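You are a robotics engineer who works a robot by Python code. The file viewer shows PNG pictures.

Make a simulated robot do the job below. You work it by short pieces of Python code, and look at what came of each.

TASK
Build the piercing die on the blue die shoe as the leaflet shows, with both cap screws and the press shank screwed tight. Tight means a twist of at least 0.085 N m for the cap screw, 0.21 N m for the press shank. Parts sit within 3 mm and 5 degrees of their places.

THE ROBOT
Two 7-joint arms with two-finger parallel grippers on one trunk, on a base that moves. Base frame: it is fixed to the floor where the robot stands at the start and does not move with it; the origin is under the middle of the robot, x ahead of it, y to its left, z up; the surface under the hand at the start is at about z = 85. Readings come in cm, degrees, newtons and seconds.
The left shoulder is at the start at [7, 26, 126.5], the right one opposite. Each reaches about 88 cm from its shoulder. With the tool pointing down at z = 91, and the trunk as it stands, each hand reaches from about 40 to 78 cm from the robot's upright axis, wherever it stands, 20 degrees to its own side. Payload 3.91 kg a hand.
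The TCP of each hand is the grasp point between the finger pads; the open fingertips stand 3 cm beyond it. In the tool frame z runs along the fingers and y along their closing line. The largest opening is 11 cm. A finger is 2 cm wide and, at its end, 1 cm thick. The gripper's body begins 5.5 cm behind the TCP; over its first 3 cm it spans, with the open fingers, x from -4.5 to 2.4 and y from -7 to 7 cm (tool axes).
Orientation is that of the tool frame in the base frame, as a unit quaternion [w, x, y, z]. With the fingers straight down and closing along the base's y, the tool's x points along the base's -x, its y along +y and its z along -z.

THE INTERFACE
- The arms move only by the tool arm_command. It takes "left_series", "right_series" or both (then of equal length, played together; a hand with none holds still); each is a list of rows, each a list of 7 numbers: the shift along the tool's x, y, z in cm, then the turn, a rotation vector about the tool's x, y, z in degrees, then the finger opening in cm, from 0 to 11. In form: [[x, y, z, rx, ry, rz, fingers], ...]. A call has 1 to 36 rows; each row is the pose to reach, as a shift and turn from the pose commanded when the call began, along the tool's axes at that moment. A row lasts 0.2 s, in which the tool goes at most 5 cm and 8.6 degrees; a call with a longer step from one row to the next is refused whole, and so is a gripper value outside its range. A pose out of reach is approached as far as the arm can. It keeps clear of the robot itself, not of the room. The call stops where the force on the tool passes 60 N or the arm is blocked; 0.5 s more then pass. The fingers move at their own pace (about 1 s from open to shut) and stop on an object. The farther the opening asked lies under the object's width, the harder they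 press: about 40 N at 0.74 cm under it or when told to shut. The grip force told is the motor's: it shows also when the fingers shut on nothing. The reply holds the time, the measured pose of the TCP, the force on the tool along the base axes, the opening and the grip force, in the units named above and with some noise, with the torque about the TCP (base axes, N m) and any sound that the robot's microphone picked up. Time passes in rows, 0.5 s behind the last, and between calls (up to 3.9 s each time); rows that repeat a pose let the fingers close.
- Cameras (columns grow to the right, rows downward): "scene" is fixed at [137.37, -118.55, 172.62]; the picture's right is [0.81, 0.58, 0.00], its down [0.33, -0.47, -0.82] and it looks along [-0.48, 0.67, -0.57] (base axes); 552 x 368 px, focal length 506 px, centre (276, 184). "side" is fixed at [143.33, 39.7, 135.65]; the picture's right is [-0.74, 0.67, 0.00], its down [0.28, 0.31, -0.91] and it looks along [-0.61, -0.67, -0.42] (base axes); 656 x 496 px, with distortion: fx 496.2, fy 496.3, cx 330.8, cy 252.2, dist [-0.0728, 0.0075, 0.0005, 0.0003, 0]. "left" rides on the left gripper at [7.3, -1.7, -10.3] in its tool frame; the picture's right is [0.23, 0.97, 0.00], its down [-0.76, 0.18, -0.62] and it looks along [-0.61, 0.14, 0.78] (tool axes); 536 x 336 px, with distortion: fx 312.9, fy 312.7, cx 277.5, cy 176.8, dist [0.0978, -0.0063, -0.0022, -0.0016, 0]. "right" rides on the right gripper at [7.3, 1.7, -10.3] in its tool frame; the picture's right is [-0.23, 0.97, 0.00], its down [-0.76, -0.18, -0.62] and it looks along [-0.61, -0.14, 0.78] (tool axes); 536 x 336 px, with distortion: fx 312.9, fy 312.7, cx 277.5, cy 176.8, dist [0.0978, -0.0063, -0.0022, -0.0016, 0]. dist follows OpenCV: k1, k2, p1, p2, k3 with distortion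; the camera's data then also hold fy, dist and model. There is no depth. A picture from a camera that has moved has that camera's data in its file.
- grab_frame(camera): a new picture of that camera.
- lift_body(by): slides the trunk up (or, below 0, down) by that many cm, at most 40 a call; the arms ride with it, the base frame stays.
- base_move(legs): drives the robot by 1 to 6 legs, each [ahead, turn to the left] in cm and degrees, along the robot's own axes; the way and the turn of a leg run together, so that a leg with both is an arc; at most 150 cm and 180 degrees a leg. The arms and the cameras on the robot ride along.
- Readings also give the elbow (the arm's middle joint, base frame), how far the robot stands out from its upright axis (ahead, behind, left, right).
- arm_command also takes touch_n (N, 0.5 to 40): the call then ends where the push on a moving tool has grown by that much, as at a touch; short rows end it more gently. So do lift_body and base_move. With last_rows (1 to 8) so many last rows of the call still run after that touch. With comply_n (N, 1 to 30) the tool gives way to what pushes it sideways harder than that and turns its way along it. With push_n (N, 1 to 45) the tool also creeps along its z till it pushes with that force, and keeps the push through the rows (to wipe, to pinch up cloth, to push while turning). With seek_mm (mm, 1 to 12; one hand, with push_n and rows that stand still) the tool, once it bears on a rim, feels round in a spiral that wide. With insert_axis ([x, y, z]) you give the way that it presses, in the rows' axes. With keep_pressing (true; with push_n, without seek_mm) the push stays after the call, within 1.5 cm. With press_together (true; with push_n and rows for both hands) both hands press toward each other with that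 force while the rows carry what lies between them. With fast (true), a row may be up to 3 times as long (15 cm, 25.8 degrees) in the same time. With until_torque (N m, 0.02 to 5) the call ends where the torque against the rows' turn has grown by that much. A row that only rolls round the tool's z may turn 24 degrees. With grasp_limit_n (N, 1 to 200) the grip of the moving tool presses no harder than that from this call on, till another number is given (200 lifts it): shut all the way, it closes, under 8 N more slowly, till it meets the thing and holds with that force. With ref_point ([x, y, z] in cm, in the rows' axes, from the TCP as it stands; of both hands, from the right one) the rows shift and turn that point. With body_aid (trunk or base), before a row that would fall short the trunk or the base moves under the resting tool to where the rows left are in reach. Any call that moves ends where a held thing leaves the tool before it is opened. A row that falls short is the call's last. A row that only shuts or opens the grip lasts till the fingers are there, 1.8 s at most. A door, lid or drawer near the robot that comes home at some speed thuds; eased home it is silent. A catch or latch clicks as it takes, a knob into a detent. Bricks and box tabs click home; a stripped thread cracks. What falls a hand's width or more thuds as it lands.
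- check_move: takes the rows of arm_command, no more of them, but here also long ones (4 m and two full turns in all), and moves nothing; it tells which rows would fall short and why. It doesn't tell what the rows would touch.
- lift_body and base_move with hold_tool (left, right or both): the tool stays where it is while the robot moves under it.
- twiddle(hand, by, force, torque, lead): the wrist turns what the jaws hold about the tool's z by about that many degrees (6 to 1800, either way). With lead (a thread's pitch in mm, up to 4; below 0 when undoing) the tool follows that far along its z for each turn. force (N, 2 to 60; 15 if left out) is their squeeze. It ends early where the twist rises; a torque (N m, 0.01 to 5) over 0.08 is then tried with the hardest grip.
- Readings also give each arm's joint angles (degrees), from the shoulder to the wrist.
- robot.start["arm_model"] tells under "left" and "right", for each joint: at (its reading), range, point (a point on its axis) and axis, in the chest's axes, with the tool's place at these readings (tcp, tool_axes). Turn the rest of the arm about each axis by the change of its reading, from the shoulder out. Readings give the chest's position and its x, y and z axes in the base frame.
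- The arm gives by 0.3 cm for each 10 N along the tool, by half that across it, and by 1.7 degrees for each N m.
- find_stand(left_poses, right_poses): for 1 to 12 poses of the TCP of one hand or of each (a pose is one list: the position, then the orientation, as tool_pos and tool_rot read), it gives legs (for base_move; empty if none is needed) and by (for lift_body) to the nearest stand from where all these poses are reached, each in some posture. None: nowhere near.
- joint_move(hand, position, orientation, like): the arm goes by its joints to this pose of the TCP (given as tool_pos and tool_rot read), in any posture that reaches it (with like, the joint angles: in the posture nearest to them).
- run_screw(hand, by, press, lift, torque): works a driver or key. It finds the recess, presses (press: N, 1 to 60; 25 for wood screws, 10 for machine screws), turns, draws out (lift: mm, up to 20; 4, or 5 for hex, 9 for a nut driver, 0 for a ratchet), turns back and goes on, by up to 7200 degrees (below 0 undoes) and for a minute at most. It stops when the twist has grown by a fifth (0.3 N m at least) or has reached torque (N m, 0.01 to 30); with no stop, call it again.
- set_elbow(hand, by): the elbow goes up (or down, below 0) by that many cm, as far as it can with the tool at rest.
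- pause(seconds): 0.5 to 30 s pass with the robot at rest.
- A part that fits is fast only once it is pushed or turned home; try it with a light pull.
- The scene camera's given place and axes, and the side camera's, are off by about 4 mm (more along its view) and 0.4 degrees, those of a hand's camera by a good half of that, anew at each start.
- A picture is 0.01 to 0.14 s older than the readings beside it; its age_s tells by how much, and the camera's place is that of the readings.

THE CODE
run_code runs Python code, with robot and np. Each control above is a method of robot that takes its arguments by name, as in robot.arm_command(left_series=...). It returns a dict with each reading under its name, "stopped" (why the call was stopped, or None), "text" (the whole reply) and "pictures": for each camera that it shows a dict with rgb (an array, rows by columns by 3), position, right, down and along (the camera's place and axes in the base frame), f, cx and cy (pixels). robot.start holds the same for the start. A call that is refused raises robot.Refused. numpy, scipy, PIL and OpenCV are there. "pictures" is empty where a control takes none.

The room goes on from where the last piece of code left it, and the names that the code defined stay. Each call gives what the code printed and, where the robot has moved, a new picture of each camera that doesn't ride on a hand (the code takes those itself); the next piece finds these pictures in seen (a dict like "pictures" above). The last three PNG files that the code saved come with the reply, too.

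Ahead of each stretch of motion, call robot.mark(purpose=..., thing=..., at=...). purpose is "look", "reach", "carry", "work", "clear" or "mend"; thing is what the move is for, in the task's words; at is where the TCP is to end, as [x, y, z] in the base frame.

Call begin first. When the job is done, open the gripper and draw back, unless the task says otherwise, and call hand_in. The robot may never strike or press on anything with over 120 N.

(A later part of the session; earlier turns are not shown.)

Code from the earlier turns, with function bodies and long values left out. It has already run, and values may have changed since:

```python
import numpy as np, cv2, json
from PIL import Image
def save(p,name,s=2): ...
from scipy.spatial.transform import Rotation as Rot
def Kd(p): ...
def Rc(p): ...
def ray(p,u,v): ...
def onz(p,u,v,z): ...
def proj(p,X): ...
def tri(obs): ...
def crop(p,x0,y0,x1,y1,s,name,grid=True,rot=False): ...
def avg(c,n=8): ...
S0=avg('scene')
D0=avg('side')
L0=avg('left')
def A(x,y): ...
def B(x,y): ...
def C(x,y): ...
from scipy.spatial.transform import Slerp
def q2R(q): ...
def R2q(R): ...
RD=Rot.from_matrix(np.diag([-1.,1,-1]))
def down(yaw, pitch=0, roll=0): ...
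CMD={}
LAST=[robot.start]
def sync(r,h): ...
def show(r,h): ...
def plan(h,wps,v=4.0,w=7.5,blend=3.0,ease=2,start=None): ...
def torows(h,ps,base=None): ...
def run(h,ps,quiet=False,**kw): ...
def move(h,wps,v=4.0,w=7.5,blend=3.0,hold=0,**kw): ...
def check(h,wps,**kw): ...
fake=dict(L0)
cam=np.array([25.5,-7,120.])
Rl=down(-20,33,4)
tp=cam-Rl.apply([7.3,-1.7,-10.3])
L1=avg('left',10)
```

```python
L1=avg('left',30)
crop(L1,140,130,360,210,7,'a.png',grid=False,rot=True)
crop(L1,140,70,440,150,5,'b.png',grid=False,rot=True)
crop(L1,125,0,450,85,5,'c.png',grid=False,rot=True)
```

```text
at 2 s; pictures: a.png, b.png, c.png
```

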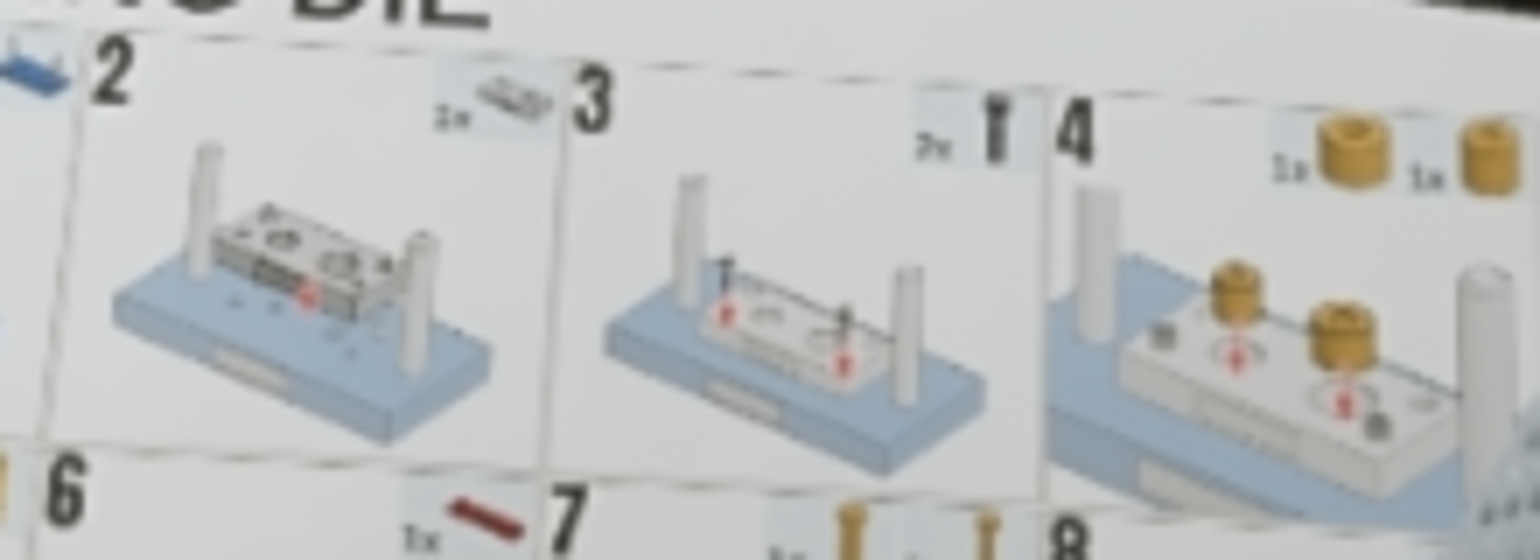

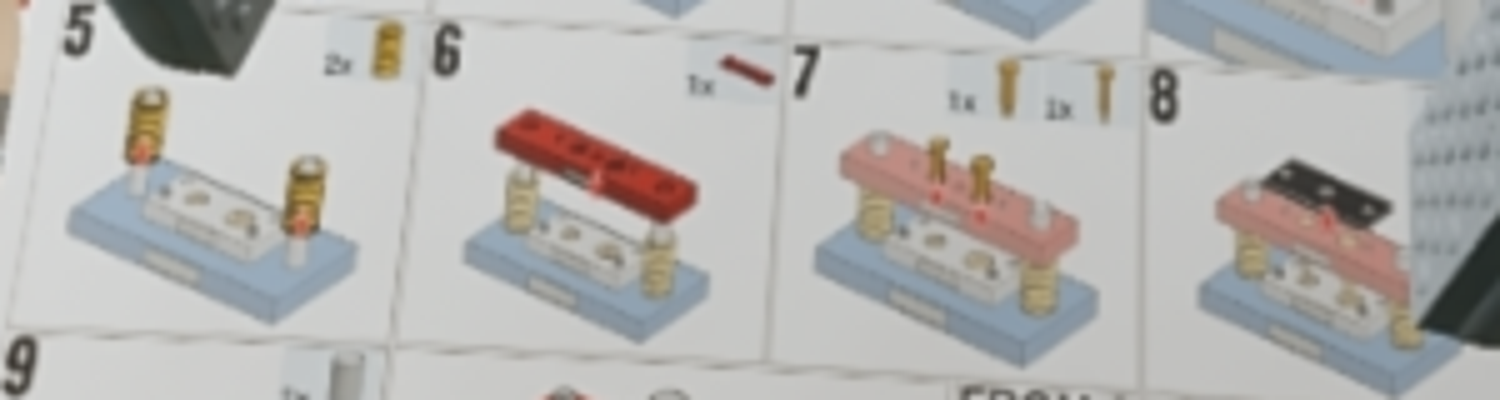

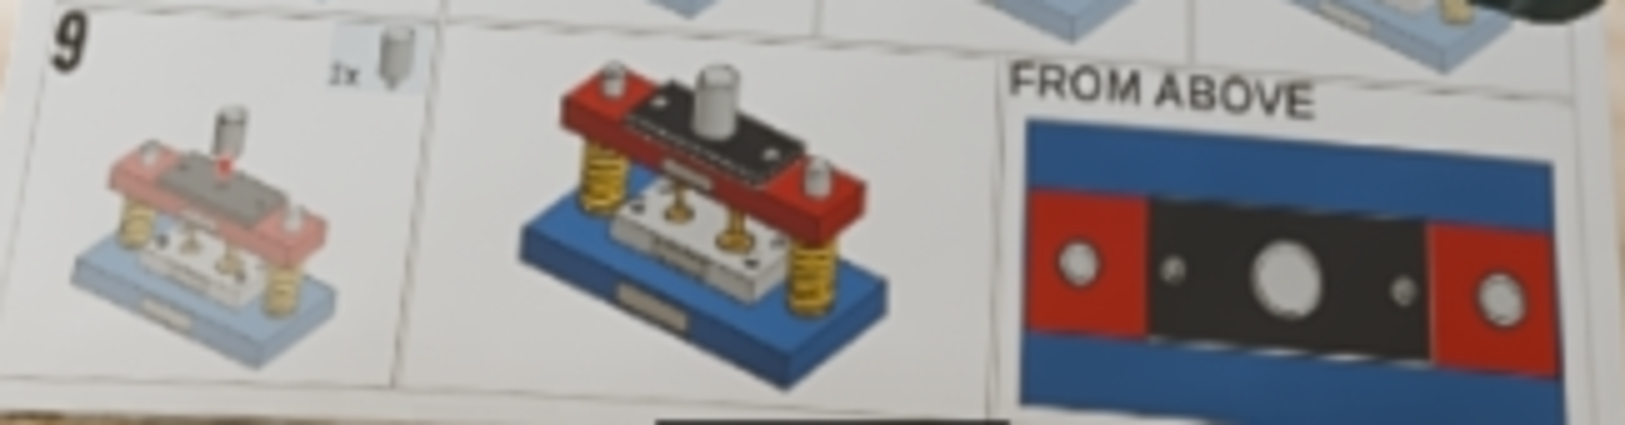

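```python
crop(D0,430,280,656,496,5,'a.png')
crop(L0,0,0,536,200,3,'b.png')
print('leg foot',onz(L0,340,42,0))
for z in [10,15,20,25,30]: print(z,onz(L0,250,0,z),onz(L0,336,52,z),onz(L0,307,128,z))
print('table edge',onz(L0,0,20,85.6),onz(L0,380,185,85.6))
print('pallet',onz(L0,432,55,15),onz(L0,536,115,15),onz(S0,278,102,15),onz(S0,422,103,15),onz(S0,360,134,15))
def PS(p,R): return [*map(float,p),*R2q(R)]
for nm,kw in [('die R',dict(right_poses=[PS([92.6,-26.2,88.7],down(-13))])),
 ('die R2',dict(right_poses=[PS([92.6,-26.2,88.7],down(-13)),PS([54.4,-46.6,91],down(78))])),
 ('red L',dict(left_poses=[PS([98.2,2.1,88.7],down(72))])),
 ('red R',dict(right_poses=[PS([98.2,2.1,88.7],down(72))])),
 ('black L',dict(left_poses=[PS([87.6,-13,88.7],down(-8))])),
 ]:
    try: print(nm,robot.find_stand(**kw)['text'])
    except Exception as e: print(nm,e)
```

```text
leg foot [51.957 23.356  0.   ]
10 [ 44.694 -10.133  10.   ] [52.888 20.701 10.   ] [82.877 19.494 10.   ]
15 [43.764 -9.964 15.   ] [51.588 19.477 15.   ] [80.222 18.324 15.   ]
20 [42.834 -9.796 20.   ] [50.288 18.253 20.   ] [77.567 17.154 20.   ]
25 [41.904 -9.627 25.   ] [48.988 17.028 25.   ] [74.912 15.985 25.   ]
30 [40.974 -9.458 30.   ] [47.688 15.804 30.   ] [72.258 14.815 30.   ]
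table edge [ 38.587 -30.493  85.6  ] [49.427 14.791 85.6  ]
pallet [46.165 49.775 15.   ] [58.005 96.001 15.   ] [-50.935 147.621  15.   ] [ 32.561 205.273  15.   ] [ 17.855 140.311  15.   ]
die R legs: [[15.0, 0.0], [0.0, 30.0]]
by: -20.0
die R2 legs: [[15.0, 0.0], [0.0, 30.0]]
by: -10.0
red L legs: [[15.0, 0.0], [0.0, -60.0]]
by: -20.0
red R legs: [[0.0, 26.6], [16.77, 0.0], [0.0, 33.4]]
by: -20.0
black L legs: [[15.0, 0.0], [0.0, -60.0]]
by: 0.0
at 2 s; pictures: scene, side, a.png, b.png
```

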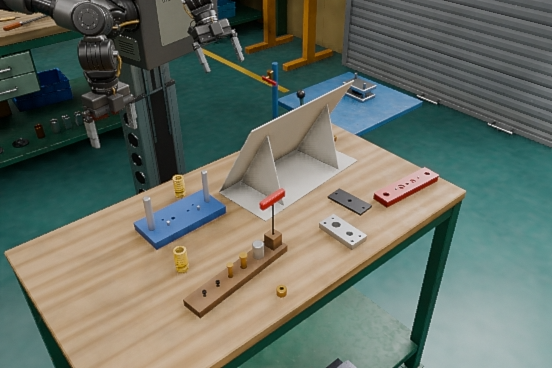

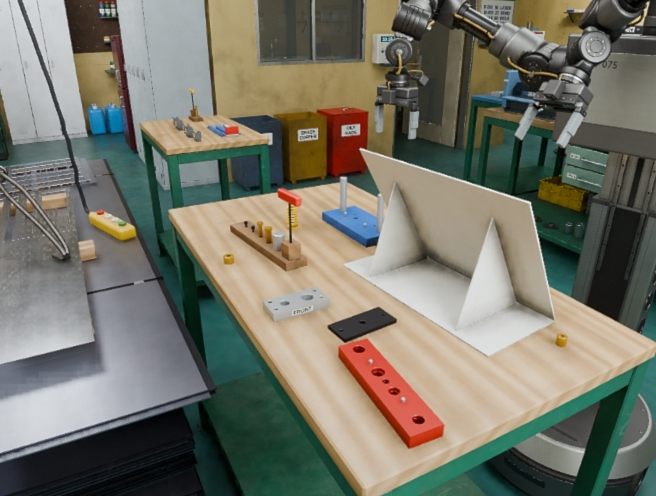

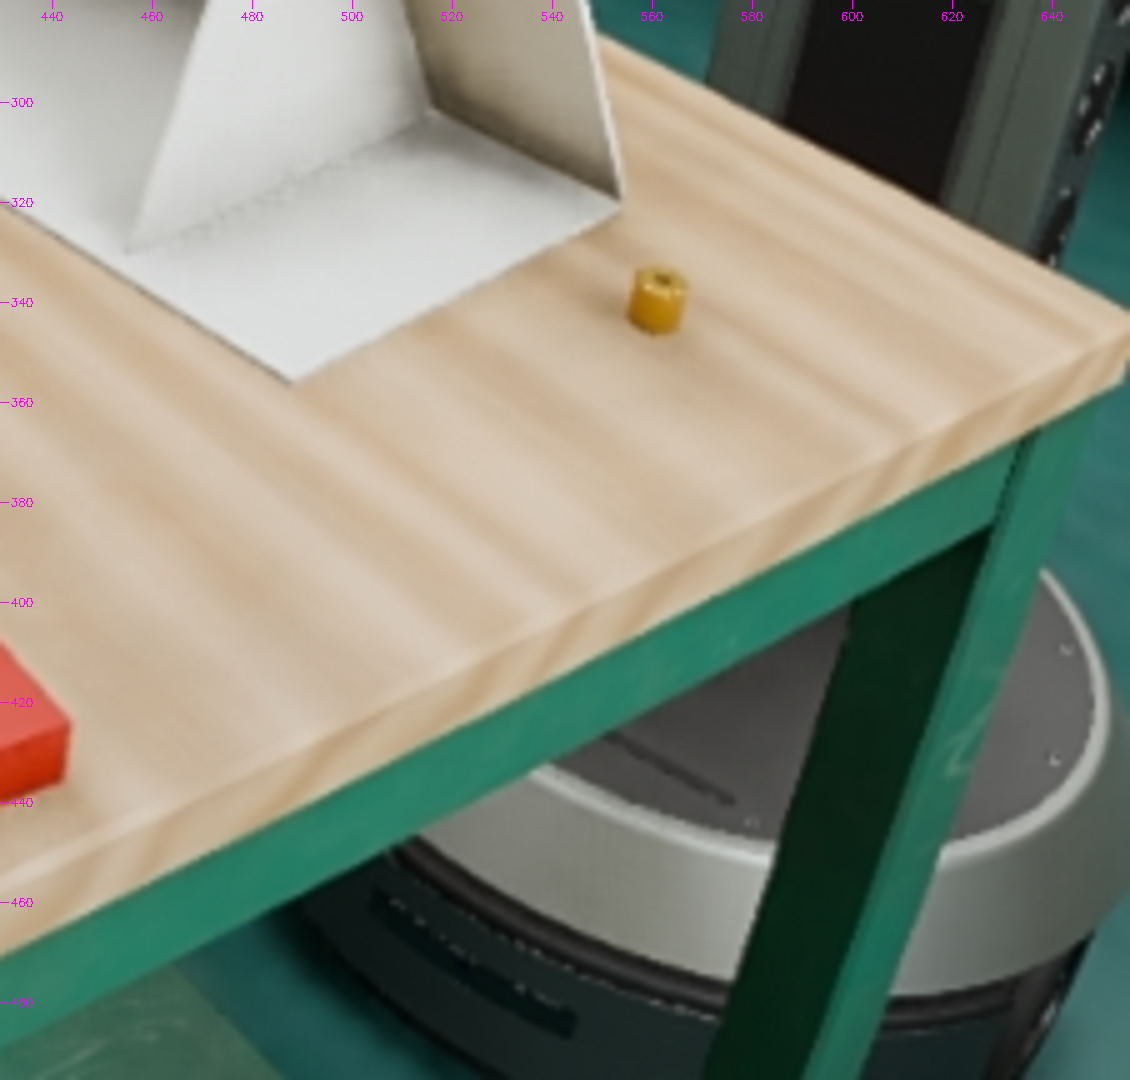

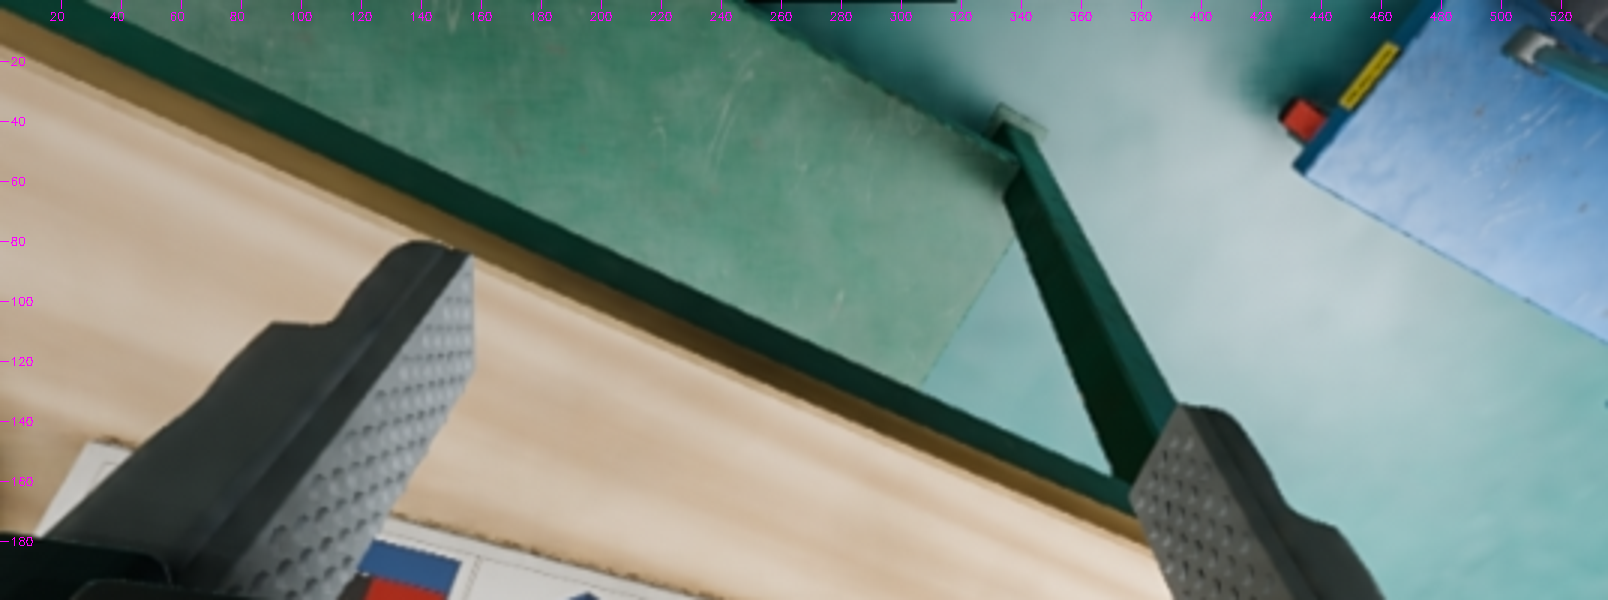

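```python
from scipy.optimize import least_squares
AM=robot.start['arm_model']
def rodr(a,t):
    K=np.array([[0,-a[2],a[1]],[a[2],0,-a[0]],[-a[1],a[0],0]]); return np.eye(3)+np.sin(t)*K+(1-np.cos(t))*K@K
MOD={h:dict(at=np.array(AM[h]['at']),ax=np.array(AM[h]['axis'])/np.linalg.norm(AM[h]['axis'],axis=1)[:,None],pt=np.array(AM[h]['point']),tcp=np.array(AM[h]['tcp']),R=np.array(AM[h]['tool_axes']).T,rg=np.array(AM[h]['range'])) for h in AM}
def fk(h,q):
    m=MOD[h];R=np.eye(3);t=np.zeros(3);pts=[];axs=[]
    for i in range(7):
        pts.append(R@m['pt'][i]+t);axs.append(R@m['ax'][i])
        Ri=rodr(m['ax'][i],np.radians(q[i]-m['at'][i]))
        t=t+R@(m['pt'][i]-Ri@m['pt'][i]);R=R@Ri
    return R@m['tcp']+t,R@m['R'],np.array(pts),np.array(axs)
print(fk('left',LAST[0]['left_joint angles'])[0]+[0,0,126.35],LAST[0]['left_tool_pos'])
def ik(h,stand,p,R,q0,it=60,up=0.0):
    bx,by,hd,cz=stand;Rb=rodr([0,0,1],np.radians(hd));o=np.array([bx,by,cz])
    pc=Rb.T@(np.array(p)-o);Rc_=Rb.T@R.as_matrix();q=np.array(q0,float);rg=MOD[h]['rg']
    for k in range(it):
        P_,R_,pts,axs=fk(h,q)
        e=np.r_[pc-P_,20*Rot.from_matrix(Rc_@R_.T).as_rotvec()]
        J=np.array([np.r_[np.cross(a,P_-x),20*a] for a,x in zip(axs,pts)]).T
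        Ji=J.T@np.linalg.inv(J@J.T+1.0*np.eye(6))
        mid=rg.mean(1);hf=(rg[:,1]-rg[:,0])/2
        g=-((q-mid)/hf)**7*0.5
        if up: g=g+up*np.r_[[np.cross(axs[i],pts[3]-pts[i])[2] for i in range(3)],0,0,0,0]/38
        if k>it-10: g=g*0
        dq=Ji@e+(np.eye(7)-np.linalg.pinv(J)@J)@g
        dq=np.degrees(dq);dq*=min(1,15/np.abs(dq).max()) if np.abs(dq).max()>0 else 1
        q=np.clip(q+dq,rg[:,0]+1,rg[:,1]-1)
    P_,R_,pts,axs=fk(h,q)
    return q,np.linalg.norm(np.r_[pc-P_,20*Rot.from_matrix(Rc_@R_.T).as_rotvec()]),pts@Rb.T+o
LF=np.array([[53.8,-30.8,85.6],[59.6,10.6,85.6],[68.7,-33,111.8],[74.6,8.9,111.8]])
LFP=np.array([LF[0]+a*(LF[1]-LF[0])+b*(LF[2]-LF[0]) for a in np.linspace(0,1,22) for b in np.linspace(0,1,16)])
def clear(pts):
    ch=[pts[1],pts[3],pts[4],pts[5]]
    S=np.array([a+t*(b-a) for a,b in zip(ch,ch[1:]) for t in np.linspace(0,1,10)])
    return np.linalg.norm(S[:,None]-LFP[None],axis=2).min()
TR={'die':([92.6,-26.2,89],-13),'shoe':([54.4,-46.6,91],78),'shoeHi':([54.4,-46.6,108],78),'scr':([78.8,-64.2,91.5],8),'keyup':([81.4,-41.7,112],80),'b1':([91.5,-52.3,89.5],0),'b2':([65.3,14.2,89.5],70),'sp1':([44.5,-37,92],-12),'sp2':([66.5,-59,92],-12),'red':([98.2,2.1,89],72),'black':([87.6,-13,88.7],-8)}
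qr=robot.start['right_joint angles']
for st in [(10,-20,35,126.4),(10,-20,55,126.4),(12,-12,55,126.4),(15,0,60,126.4)]:
    print(st)
    for k,(p,y) in TR.items():
        q,e,pts=ik('right',st,p,down(y),qr,up=0.05)
        print('  ',k,q.round(),'err %.1f clear %.1f'%(e,clear(pts)),'elbow',pts[3].round())
```

```text
[ 37.334  -8.681 115.48 ] [37.31, -8.72, 115.49]
(10, -20, 35, 126.4)
   die [-65. 146.  26.  54. -39.  36. 171.] err 20.3 clear 23.8 elbow [ 67. -36. 137.]
   shoe [-25. 107. -25. 140. -41. -23.  86.] err 0.0 clear 18.3 elbow [ 57. -63. 134.]
   shoeHi [ 12. 130. -32. 143. -49.   8.  94.] err 5.5 clear 24.6 elbow [ 46. -63. 150.]
   scr [-39. 104.  -7.  74. -46.  23. 114.] err 0.0 clear 30.4 elbow [ 58. -63. 131.]
   keyup [-31. 131.   6.  91. -57.  34.  70.] err 0.0 clear 24.6 elbow [ 60. -52. 146.]
   b1 [-65. 128.   3.  52. -18.  44. 151.] err 12.6 clear 24.4 elbow [ 66. -49. 134.]
   b2 [-65. 146.  51.  82. -46.  13. 138.] err 35.9 clear 15.7 elbow [ 67. -36. 138.]
   sp1 [-65. 146. -18. 143.   8. -53. 171.] err 17.5 clear 13.4 elbow [ 67. -39. 137.]
   sp2 [ 23. 105. -61. 109. -51.   2. 146.] err 0.0 clear 26.1 elbow [ 51. -69. 133.]
   red [-65. 146.  10.  32.  -5.  54. 131.] err 44.0 clear 25.1 elbow [ 67. -37. 137.]
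   black [-65. 146.  39.  60. -47.  27. 171.] err 22.8 clear 24.2 elbow [ 67. -36. 138.]
(10, -20, 55, 126.4)
   die [-65. 118.  14.  66. -36.  29. 171.] err 5.0 clear 17.5 elbow [ 73. -33. 131.]
   shoe [   3.  115. -102.  139.    8.  -24.   59.] err 0.0 clear 18.3 elbow [ 64. -51. 139.]
   shoeHi [ 51. 146. -76. 143. -58.   9.  75.] err 4.4 clear 23.6 elbow [ 42. -61. 146.]
   scr [  42.  111. -109.   75.  -28.   29.  115.] err 0.0 clear 28.8 elbow [ 61. -56. 134.]
   keyup [ 12. 128. -47. 100. -52.  32.  66.] err 0.0 clear 24.6 elbow [ 59. -49. 148.]
   b1 [ 53.  86. -88.  38. -65.  25. 102.] err 0.0 clear 17.0 elbow [ 69. -47. 123.]
   b2 [-65. 146.  39.  87. -42.  15. 142.] err 16.9 clear 8.0 elbow [ 69. -15. 138.]
   sp1 [ -14.   98. -102.  143.   51.  -56.  110.] err 17.1 clear 18.1 elbow [ 66. -51. 129.]
   sp2 [  53.  126. -112.  107.  -34.    7.  137.] err 0.0 clear 25.9 elbow [ 52. -61. 138.]
   red [-65. 146.   3.  34.  -4.  57. 128.] err 28.6 clear 24.3 elbow [ 70. -17. 137.]
   black [-65. 126.  29.  75. -44.  20. 171.] err 10.2 clear 16.6 elbow [ 73. -28. 134.]
(12, -12, 55, 126.4)
   die [-60. 106.  12.  70. -44.  23. 159.] err 0.0 clear 16.1 elbow [ 73. -33. 129.]
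   shoe [  21.  118. -129.  131.   14.  -14.   46.] err 0.0 clear 18.3 elbow [ 61. -47. 140.]
   shoeHi [ -15.  137. -126.  139.   38.   11.   42.] err 0.0 clear 24.9 elbow [ 63. -33. 152.]
   scr [  70.  113. -125.   57.  -45.   33.   93.] err 0.0 clear 24.7 elbow [ 60. -52. 129.]
   keyup [ 21. 131. -62.  98. -51.  33.  55.] err 0.0 clear 24.6 elbow [ 58. -44. 148.]
   b1 [ 26.  89. -79.  34. -53.  40. 105.] err 0.0 clear 13.4 elbow [ 70. -41. 123.]
   b2 [-65. 146.  35. 102. -40.   6. 145.] err 10.0 clear 7.0 elbow [ 71.  -8. 138.]
   sp1 [  64.  134. -143.  143.  -24.  -43.  138.] err 9.4 clear 19.9 elbow [ 47. -57. 135.]
   sp2 [  63.  132. -119.   96.  -39.   13.  122.] err 0.0 clear 25.4 elbow [ 50. -56. 135.]
   red [-65. 143.   2.  48. -10.  48. 119.] err 19.9 clear 22.9 elbow [ 72. -10. 136.]
   black [-65. 116.  22.  84. -44.  14. 171.] err 2.0 clear 14.5 elbow [ 75. -26. 131.]
(15, 0, 60, 126.4)
   die [ 52. 100. -96.  71. -50.  19. 140.] err 0.0 clear 15.1 elbow [ 72. -29. 128.]
   shoe [  60.  146. -145.  110.  -16.    6.   26.] err 0.1 clear 18.3 elbow [ 47. -42. 140.]
   shoeHi [  23.  146. -145.  116.   12.   24.   33.] err 0.1 clear 24.8 elbow [ 54. -31. 153.]
   scr [  95.  118. -146.   15.   -6.   72.  109.] err 21.5 clear 13.2 elbow [ 63. -38. 122.]
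   keyup [ 34. 136. -90.  86. -46.  40.  36.] err 0.0 clear 24.6 elbow [ 59. -33. 147.]
   b1 [  94.  103. -146.   22.   -9.   66.  128.] err 21.8 clear 11.5 elbow [ 70. -31. 123.]
   b2 [-65. 140.  19. 127. -33. -13. 148.] err 1.2 clear 8.7 elbow [ 75.   6. 136.]
   sp1 [  59.  146. -146.  134.   -9.  -15.  109.] err 10.1 clear 14.8 elbow [ 47. -42. 140.]
   sp2 [  83.  140. -122.   60.  -60.   22.   86.] err 0.0 clear 22.6 elbow [ 50. -44. 128.]
   red [-65. 125.  -2.  67. -18.  34. 105.] err 4.2 clear 18.5 elbow [ 78.  -4. 133.]
   black [ 40.  98. -75.  93. -55.   4. 155.] err 0.0 clear 13.9 elbow [ 73. -27. 129.]
at 2 s; pictures: none, as the robot has not moved
```

```python
def fkv(h,Q):
    m=MOD[h];n=len(Q);R=np.tile(np.eye(3),(n,1,1));t=np.zeros((n,3));pts=[];axs=[]
    for i in range(7):
        pts.append(R@m['pt'][i]+t);axs.append(R@m['ax'][i])
        Ri=Rot.from_rotvec(np.radians(Q[:,i]-m['at'][i])[:,None]*m['ax'][i]).as_matrix()
        t=t+np.einsum('nij,nj->ni',R,m['pt'][i]-Ri@m['pt'][i]);R=R@Ri
    return R@m['tcp']+t,R@m['R'],np.stack(pts,1),np.stack(axs,1)
rng=np.random.default_rng(0)
def ikall(h,stand,p,R,n=300):
    bx,by,hd,cz=stand;Rb=rodr([0,0,1],np.radians(hd));o=np.array([bx,by,cz])
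    pc=Rb.T@(np.array(p)-o);Rc_=Rb.T@R.as_matrix();rg=MOD[h]['rg']
    Q=rng.uniform(rg[:,0],rg[:,1],(n,7))
    for k in range(45):
        P_,R_,pts,axs=fkv(h,Q)
        e=np.c_[pc-P_,20*Rot.from_matrix(Rc_@R_.transpose(0,2,1)).as_rotvec()]
        J=np.concatenate([np.cross(axs,P_[:,None]-pts),20*axs],2).transpose(0,2,1)
        dq=np.degrees(np.einsum('nji,nj->ni',J,np.linalg.solve(J@J.transpose(0,2,1)+.5*np.eye(6),e[...,None])[...,0]))
        dq*=np.minimum(1,25/(np.abs(dq).max(1)+1e-9))[:,None]
        Q=np.clip(Q+dq,rg[:,0]+2,rg[:,1]-2)
    ok=np.linalg.norm(e,axis=1)<0.1
    return Q[ok],pts[ok]@Rb.T+o
def rep(h,st,T):
    print(h,st)
    rg=MOD[h]['rg']
    for k,(p,y) in T.items():
        Q,pts=ikall(h,st,p,down(y) if np.isscalar(y) else y)
        s='   %-7s'%k
        for br in [Q[:,1]<90,Q[:,1]>=90]:
            if br.sum()==0: s+=' | none';continue
            q=Q[br];pp=pts[br];mg=np.minimum(q-rg[:,0],rg[:,1]-q).min(1);cl=np.array([clear(x) for x in pp])
            i=np.argmax(np.minimum(mg,25)+np.minimum(cl,15)*2)
            s+=' | %s m%.0f c%.0f(%.0f..%.0f)'%(q[i].round().astype(int),mg[i],cl[i],cl.min(),cl.max())
        print(s)
TR={'die':([92.6,-26.2,89],-13),'dieHi':([90,-35,100],0),'shoe':([54.4,-46.6,91],78),'shoeHi':([54.4,-46.6,106],78),'scr':([78.8,-64.2,91.5],0),'keyup':([81.4,-41.7,112],80),'b1':([91.5,-52.3,89.5],30)}
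rep('right',(11,-16,35,126.4),TR)
rep('right',(11,-16,25,126.4),TR)
TL={'die':([92.6,-26.2,89],-13),'shoe':([54.4,-46.6,91],-102),'shoe2':([54.4,-46.6,91],78),'shoeHi':([54.4,-46.6,106],-102),'punch':([79.8,-56.2,93],-50),'b2':([65.3,14.2,89.5],-10),'sp1':([44.5,-37,92],-102),'sp2':([66.5,-59,92],-100),'red':([98.2,2.1,89],-108),'redHi':([90,-10,120],-108),'black':([87.6,-13,88.7],-8)}
rep('left',(11,-16,-62,126.4),TL)
rep('left',(11,-16,-50,126.4),TL)
```

```text
right (11, -16, 35, 126.4)
   die     | [  86   35 -127   33  -63   30  144] m20 c10(0..12) | none
   dieHi   | [ 107   20  125   65   58   31 -145] m22 c20(17..21) | [-59 139   2  72 -29  40 160] m7 c21(20..21)
   shoe    | [133  52 136 138   7 -23  71] m6 c18(9..18) | [-38 123 -43 138  -5 -23  72] m6 c18(18..18)
   shoeHi  | none | none
   scr     | [ 104   89 -126   62  -70   11  100] m14 c31(15..31) | [-34 104 -20  71 -40  27 121] m32 c29(26..31)
   keyup   | [129  16 115  93  50  35 112] m32 c25(25..25) | [-26 126   4  91 -63  31  64] m21 c25(25..25)
   b1      | [ 45  49  37  28 -56 -90   2] m25 c15(8..16) | none
right (11, -16, 25, 126.4)
   die     | [ 62  11   7  26  28 -89  -2] m24 c1(0..5) | none
   dieHi   | [ 100   14  126   44   68   34 -126] m16 c18(16..19) | none
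   shoe    | [111  21 138 136  34 -19  79] m8 c18(11..18) | [-54 138 -23 136  -3 -20  81] m8 c18(18..18)
   shoeHi  | none | none
   scr     | [  98   71 -127   59  -65   17  106] m19 c30(17..32) | [-62 123  -6  70 -21  34 137] m4 c29(29..29)
   keyup   | [123   7 122  84  58  36 123] m25 c25(25..25) | [-47 133  31  81 -70  31  60] m14 c25(25..25)
   b1      | [ 55  37  23  28 -28 -90 -19] m25 c15(11..17) | none
left (11, -16, -62, 126.4)
   die     | [  92   30  125   58   59   19 -133] m22 c13(1..15) | none
   shoe    | [  97   31 -122  110  -62   -4  126] m22 c15(9..18) | none
   shoe2   | [  98   31 -123  110  -61   -3  -53] m23 c15(9..18) | none
   shoeHi  | [ 122   30 -127  118  -60   15  133] m20 c24(23..24) | none
   punch   | [ 65   8  -2  27  65 -96 -59] m19 c11(4..16) | none
   b2      | [143  69  89 117  38  -5 137] m27 c8(7..8) | [-23 111 -98 118  31  -5 136] m26 c8(8..8)
   sp1     | [ 106   16 -139  137  -46  -18  156] m7 c21(11..21) | none
   sp2     | [  94   21 -123   62  -64   17   96] m20 c16(11..25) | none
   red     | [  74   77 -120   30  -60   36    8] m24 c10(0..12) | none
   redHi   | [142  29 101  83  53  48 100] m28 c33(30..33) | [ -6 130 -24  80 -66  44  37] m17 c33(31..33)
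   black   | [  96   34  122   84   55    9 -155] m17 c13(7..14) | [-47 105   1  85 -44  13 152] m19 c13(12..13)
left (11, -16, -50, 126.4)
   die     | [  86   37 -125   35  -64   28  133] m20 c10(0..12) | none
   shoe    | [  95   15 -119   96  -62    2  119] m22 c15(10..18) | none
   shoe2   | [  98   13 -124   97  -57    4  -60] m23 c16(10..18) | none
   shoeHi  | [ 119   14 -125  104  -57   21  126] m22 c24(24..24) | none
   punch   | none | none
   b2      | [ 98  47 116 120  59 -10 148] m24 c8(7..8) | [  72  117 -110  120  -55  -10  129] m24 c8(8..8)
   sp1     | [  98   12 -120  126  -62  -10  147] m18 c18(11..21) | none
   sp2     | [  87   -8 -134   22  -67   38   79] m13 c19(10..20) | none
   red     | [ 42  52  39  26 -53 -88 -66] m24 c1(0..10) | none
   redHi   | [140  22 126  79  37  55  99] m21 c33(32..33) | [-30 137  -1  74 -62  49  41] m10 c33(32..33)
   black   | [  93   18  122   76   58   11 -144] m25 c11(7..12) | none
at 2 s; pictures: none, as the robot has not moved
```

```python
im=np.array(Image.fromarray(D0['rgb'].astype(np.uint8)).resize((1312,992),Image.BICUBIC))
for z,rad in [(35,26),(25,28.4),(15,28.4)]:
    pts=proj(D0,[[rad*np.cos(a),rad*np.sin(a),z] for a in np.linspace(0,6.3,60)])
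    cv2.polylines(im,[((pts+.5)*2).astype(np.int32)],False,(255,0,255),1)
Image.fromarray(im[600:,800:]).resize((1024,784)).save('a.png')
for z in [20,40,50,55,60]:
    print(z,'L0',onz(L0,432,55,z),onz(L0,536,115,z),onz(L0,478,0,z),'scene',onz(S0,360,134,z),onz(S0,422,103,z),onz(S0,278,102,z))
print('bench',onz(S0,52,25,88),onz(S0,0,45,88),onz(S0,52,25,80))
crop(S0,0,0,440,150,3,'b.png')
TR={'die':([92.6,-26.2,89],-13),'dieHi':([90,-35,100],0),'shoe':([54.4,-46.6,91],78),'shoeHi':([54.4,-46.6,100],78),'shoeHH':([54.4,-46.6,106],78),'keyscr':([52,-42,104],78),'scr':([78.8,-64.2,91.5],0),'keyup':([81.4,-41.7,112],80),'b1':([91.5,-52.3,89.5],30),'black':([87.6,-13,88.7],-8)}
rep('right',(12.3,-11,45,126.4),TR)
rep('right',(12.3,-11,35,126.4),TR)
```

```text
20 L0 [45.121 47.117 20.   ] [56.402 91.157 20.   ] [29.918 51.158 20.   ] scene [ 21.647 132.1    20.   ] [ 35.886 195.     20.   ] [-44.962 139.177  20.   ]
40 L0 [40.947 36.486 40.   ] [49.987 71.777 40.   ] [28.764 39.724 40.   ] scene [36.811 99.253 40.   ] [ 49.185 153.911  40.   ] [-21.068 105.404  40.   ]
50 L0 [38.86  31.171 50.   ] [46.78  62.087 50.   ] [28.187 34.007 50.   ] scene [44.394 82.83  50.   ] [ 55.834 133.367  50.   ] [-9.122 88.517 50.   ]
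55 L0 [37.817 28.513 55.   ] [45.176 57.242 55.   ] [27.899 31.149 55.   ] scene [48.185 74.619 55.   ] [ 59.159 123.095  55.   ] [-3.148 80.073 55.   ]
60 L0 [36.773 25.855 60.   ] [43.572 52.398 60.   ] [27.611 28.29  60.   ] scene [51.976 66.407 60.   ] [ 62.484 112.822  60.   ] [ 2.825 71.63  60.   ]
bench [-114.586   30.238   88.   ] [-108.285   -2.589   88.   ] [-138.406   44.305   80.   ]
right (12.3, -11, 45, 126.4)
   die     | [  92   64 -124   60  -61   17  147] m23 c14(0..15) | none
   dieHi   | [ 108   33  111   75   64   22 -155] m17 c21(17..22) | [-36 117  -8  79 -46  30 143] m29 c22(19..22)
   shoe    | [151  64  95 134  25 -17  52] m10 c18(9..18) | [  11  117 -101  134   -1  -17   52] m10 c18(18..18)
   shoeHi  | [162  48  83 140  23  -6  49] m4 c21(18..21) | [  5 133 -97 140   0  -7  52] m4 c21(21..21)
   shoeHH  | [165  37  79 142  22   4  49] m2 c24(24..24) | [ -3 145 -98 142   8   3  51] m2 c24(24..24)
   keyscr  | none | none
   scr     | [150  74 105  66  20  36 151] m20 c24(12..25) | [-20 105 -78  67  10  37 144] m28 c25(21..27)
   keyup   | [135  30 100  97  49  34  99] m35 c25(25..25) | [  8 124 -36  96 -60  31  56] m23 c25(25..25)
   b1      | [  77   75 -126   28  -59   39   71] m21 c13(4..15) | none
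   black   | [  93   10  123   74   58   11 -124] m24 c11(6..13) | none
right (12.3, -11, 35, 126.4)
   die     | [  89   21  125   46   63   23 -115] m21 c11(1..13) | none
   dieHi   | [ 107   23  121   68   59   28 -150] m22 c21(17..21) | [-54 133   0  74 -32  37 154] m12 c21(21..21)
   shoe    | [152  60 121 135   1 -19  62] m9 c18(9..18) | [-26 119 -60 135  -1 -19  62] m9 c18(18..18)
   shoeHi  | [163  44 111 142   2  -8  61] m2 c21(21..21) | [-19 136 -70 142   5  -8  61] m2 c21(21..21)
   shoeHH  | none | none
   keyscr  | none | none
   scr     | [ 107   90 -132   54  -69   15   91] m15 c28(15..28) | [-37 108 -35  68 -19  36 129] m29 c27(24..28)
   keyup   | [135  22 118  95  39  37 101] m29 c25(25..25) | [-18 126  -9  93 -58  33  60] m21 c25(25..25)
   b1      | [ 41  52  42  27 -51 -90  -6] m25 c12(6..14) | none
   black   | [  90    1  122   60   62   15 -112] m22 c9(0..12) | none
at 2 s; pictures: a.png, b.png
```

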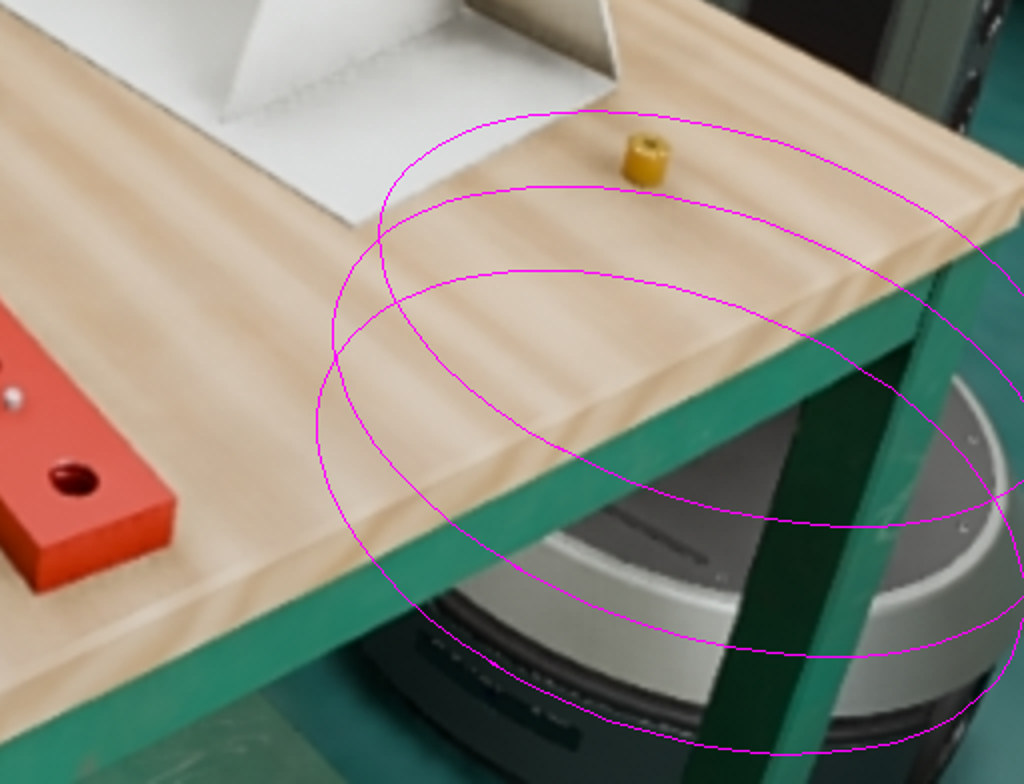

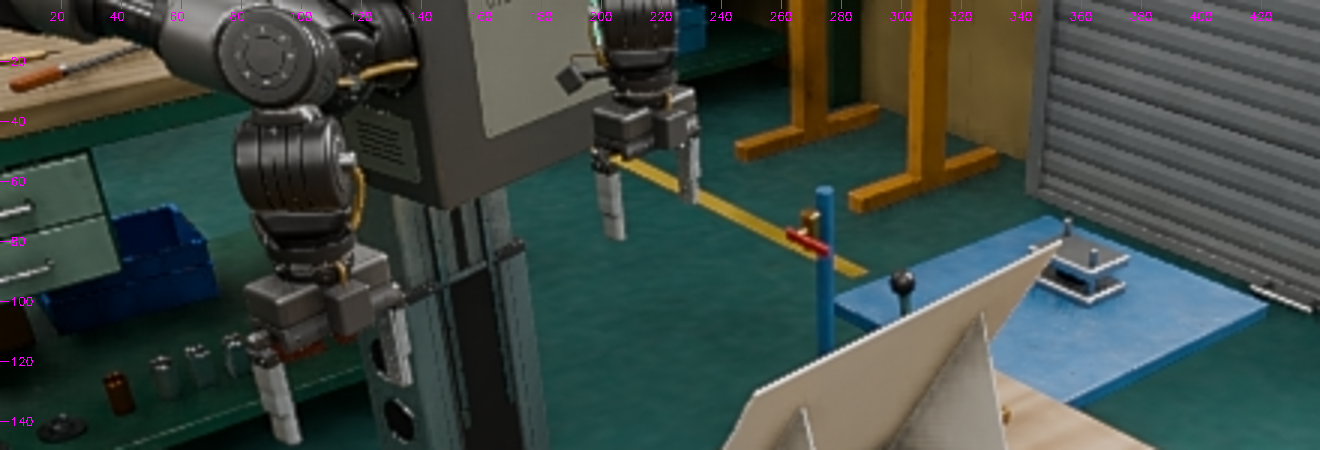

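```python
robot.mark(purpose='reach',thing='die block',at=[92.6,-26.2,89])
r=robot.base_move(legs=[[16.3,-68.4]]); LAST[0]=r
print(r['text'])
for h in ['left','right']: sync(r,h)
```

```text
clock: 5.5
left_tool_pos: [19.02, -46.42, 115.39]
left_tool_rot: [0.227, 0.656, 0.699, -0.17]
left_force: [-0.5, -1.1, 0.1]
left_moment: [0.0, 0.03, -0.02]
left_width: 11.0
left_grip_force: 0.1
left_joint angles: [131.8, -17.3, -95.1, 121.6, -74.3, -1.6, -147.8]
left_elbow: [36.65, -35.01, 149.63]
right_tool_pos: [-20.42, -62.47, 110.64]
right_tool_rot: [0.0, 0.557, 0.83, 0.0]
right_force: [0.5, 0.1, 0.6]
right_moment: [-0.01, -0.02, -0.03]
right_width: 11.01
right_grip_force: 0.1
right_joint angles: [-16.7, 119.0, 10.8, 119.7, -68.9, 20.0, 130.5]
right_elbow: [-35.72, -45.17, 143.5]
trunk travel left (down, up): [-77.5, 16.5]
robot x, y, heading: [12.95, -8.64, -67.9]
stands out: [42.7, 28.4, 33.1, 67.2]
chest position: [12.85, -8.64, 126.41]
chest axes: [[0.3793, -0.9253, -0.0001], [0.9253, 0.3793, 0.0], [0.0, -0.0001, 1.0]]
at 6 s; pictures: scene, side
```

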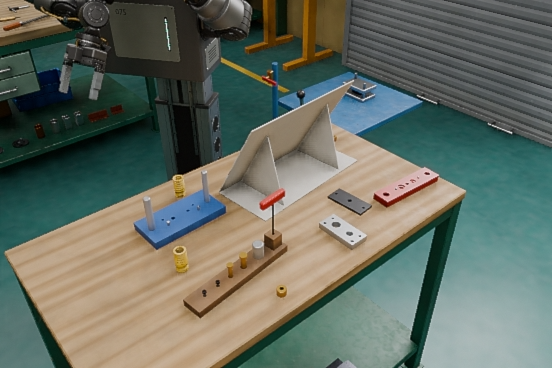

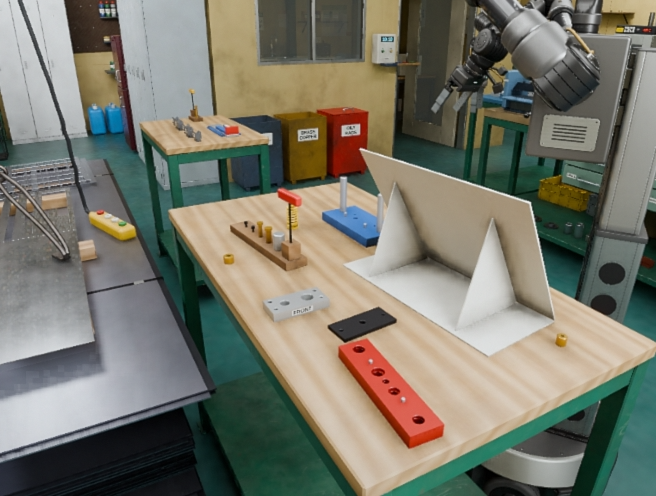

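```python
wps=[([37,-52,110],down(-10,12),9.),([53,-53,104],down(65),8.)]
check('left',wps+[([72,-46,112],down(115)),([90,-30,106],down(160)),([92.6,-26.2,89],down(167))],v=4.5,w=8)
st=(12.9,-8.64,-67.8,126.4)
rep('left',st,{'v1':([53,-53,104],65),'mid':([72,-46,112],115),'pre':([94,-26.5,99],167),'die':([92.6,-26.2,89],167),'place':([54.4,-46.6,91],-102)})
```

```text
left hand would fall short: row 24 (row 24: joint 3, 7 at its end (1 is at the shoulder); short by 2.2 cm and 215.0 degrees; another posture of the arm reaches the last pose; with body_aid the robot looks for a place from which the rows are in reach)
left (12.9, -8.64, -67.8, 126.4)
   v1      | [ 113   21 -123   94  -64   19  -66] m20 c27(22..28) | none
   mid     | [125  -6 130  88  55  35  12] m17 c23(23..23) | [-55 142  46  85 -72  29 -46] m5 c23(23..23)
   pre     | [106  29 121  64  59  29  47] m25 c21(16..22) | [-54 132  -9  72 -23  40  -6] m12 c22(20..22)
   die     | [  91   64 -123   60  -62   16  -36] m22 c13(1..16) | none
   place   | [  98   29 -123  102  -60    1  127] m24 c15(9..18) | none
at 6 s; pictures: scene, side
```

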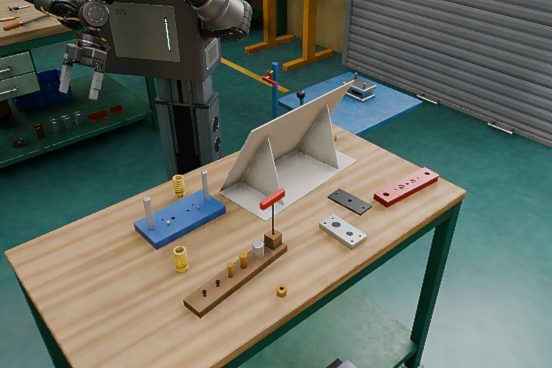

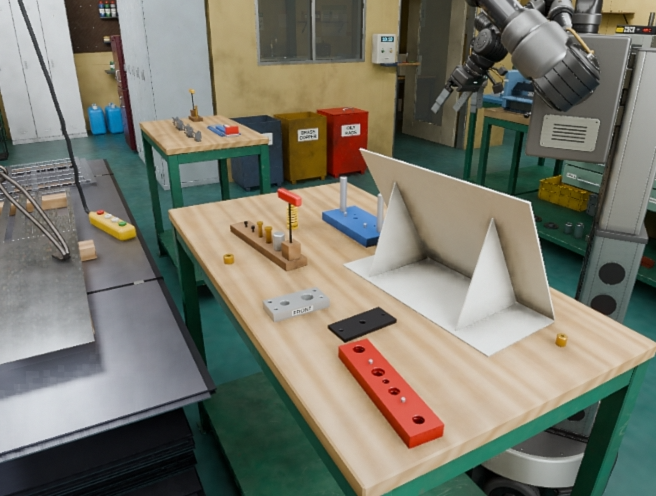

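```python
def torows(h,ps,base=None):
    p0,R0_,_=base or CMD[h];out=[];prev=np.zeros(3)
    for p,R,g in ps:
        rv=np.degrees((R0_.inv()*R).as_rotvec());a=np.linalg.norm(rv)
        if a>1e-6:
            alt=rv/a*(a-360)
            if np.linalg.norm(alt-prev)<np.linalg.norm(rv-prev): rv=alt
        prev=rv;out.append([*map(float,R0_.inv().apply(p-p0)),*map(float,rv),float(g)])
    return out
def armclear(r,h='left'):
    M=np.array(r['chest axes']).T
    pts=fk(h,r[h+'_joint angles'])[2]@M.T+np.array(r['chest position'])
    return clear(pts)
wps=[([37,-52,110],down(-10,12),11.),([53,-53,104],down(65),11.)]
c=check('left',wps+[([72,-46,112],down(115)),([90,-30,106],down(160)),([92.6,-26.2,89],down(167))],v=4.5,w=8)
c=check('left',wps,v=4.5,w=8)
if 'every row' in c['text']:
    robot.mark(purpose='reach',thing='die block',at=[53,-53,104])
    r=move('left',wps,v=4.5,w=8,blend=8); print(armclear(r))
    V1=avg('left',16); crop(V1,60,0,480,260,3,'a.png')
    g=robot.grab_frame(camera='left'); print(g.keys())
```

```text
every row is in reach
every row is in reach
left t 10.3 pos [52.87, -53.05, 104.14] yaw 65.0 z [-0.001  0.002 -1.   ] F [0.2, -0.6, -0.4] M [0.0, 0.02, 0.0] w 11.0 g 0.1 stopped None
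   joints [109.6, 22.5, -116.9, 92.8, -70.0, 17.2, -68.2] elbow [63.72, -32.57, 136.97] chest [12.86, -8.65, 126.42]
    ["left joints allow a turn about the tool's z of: [110.0, -240.0]"]
25.379860114647165
dict_keys(['stopped', 'text', 'taken', 'pictures'])
at 10 s; pictures: scene, side, a.png
```

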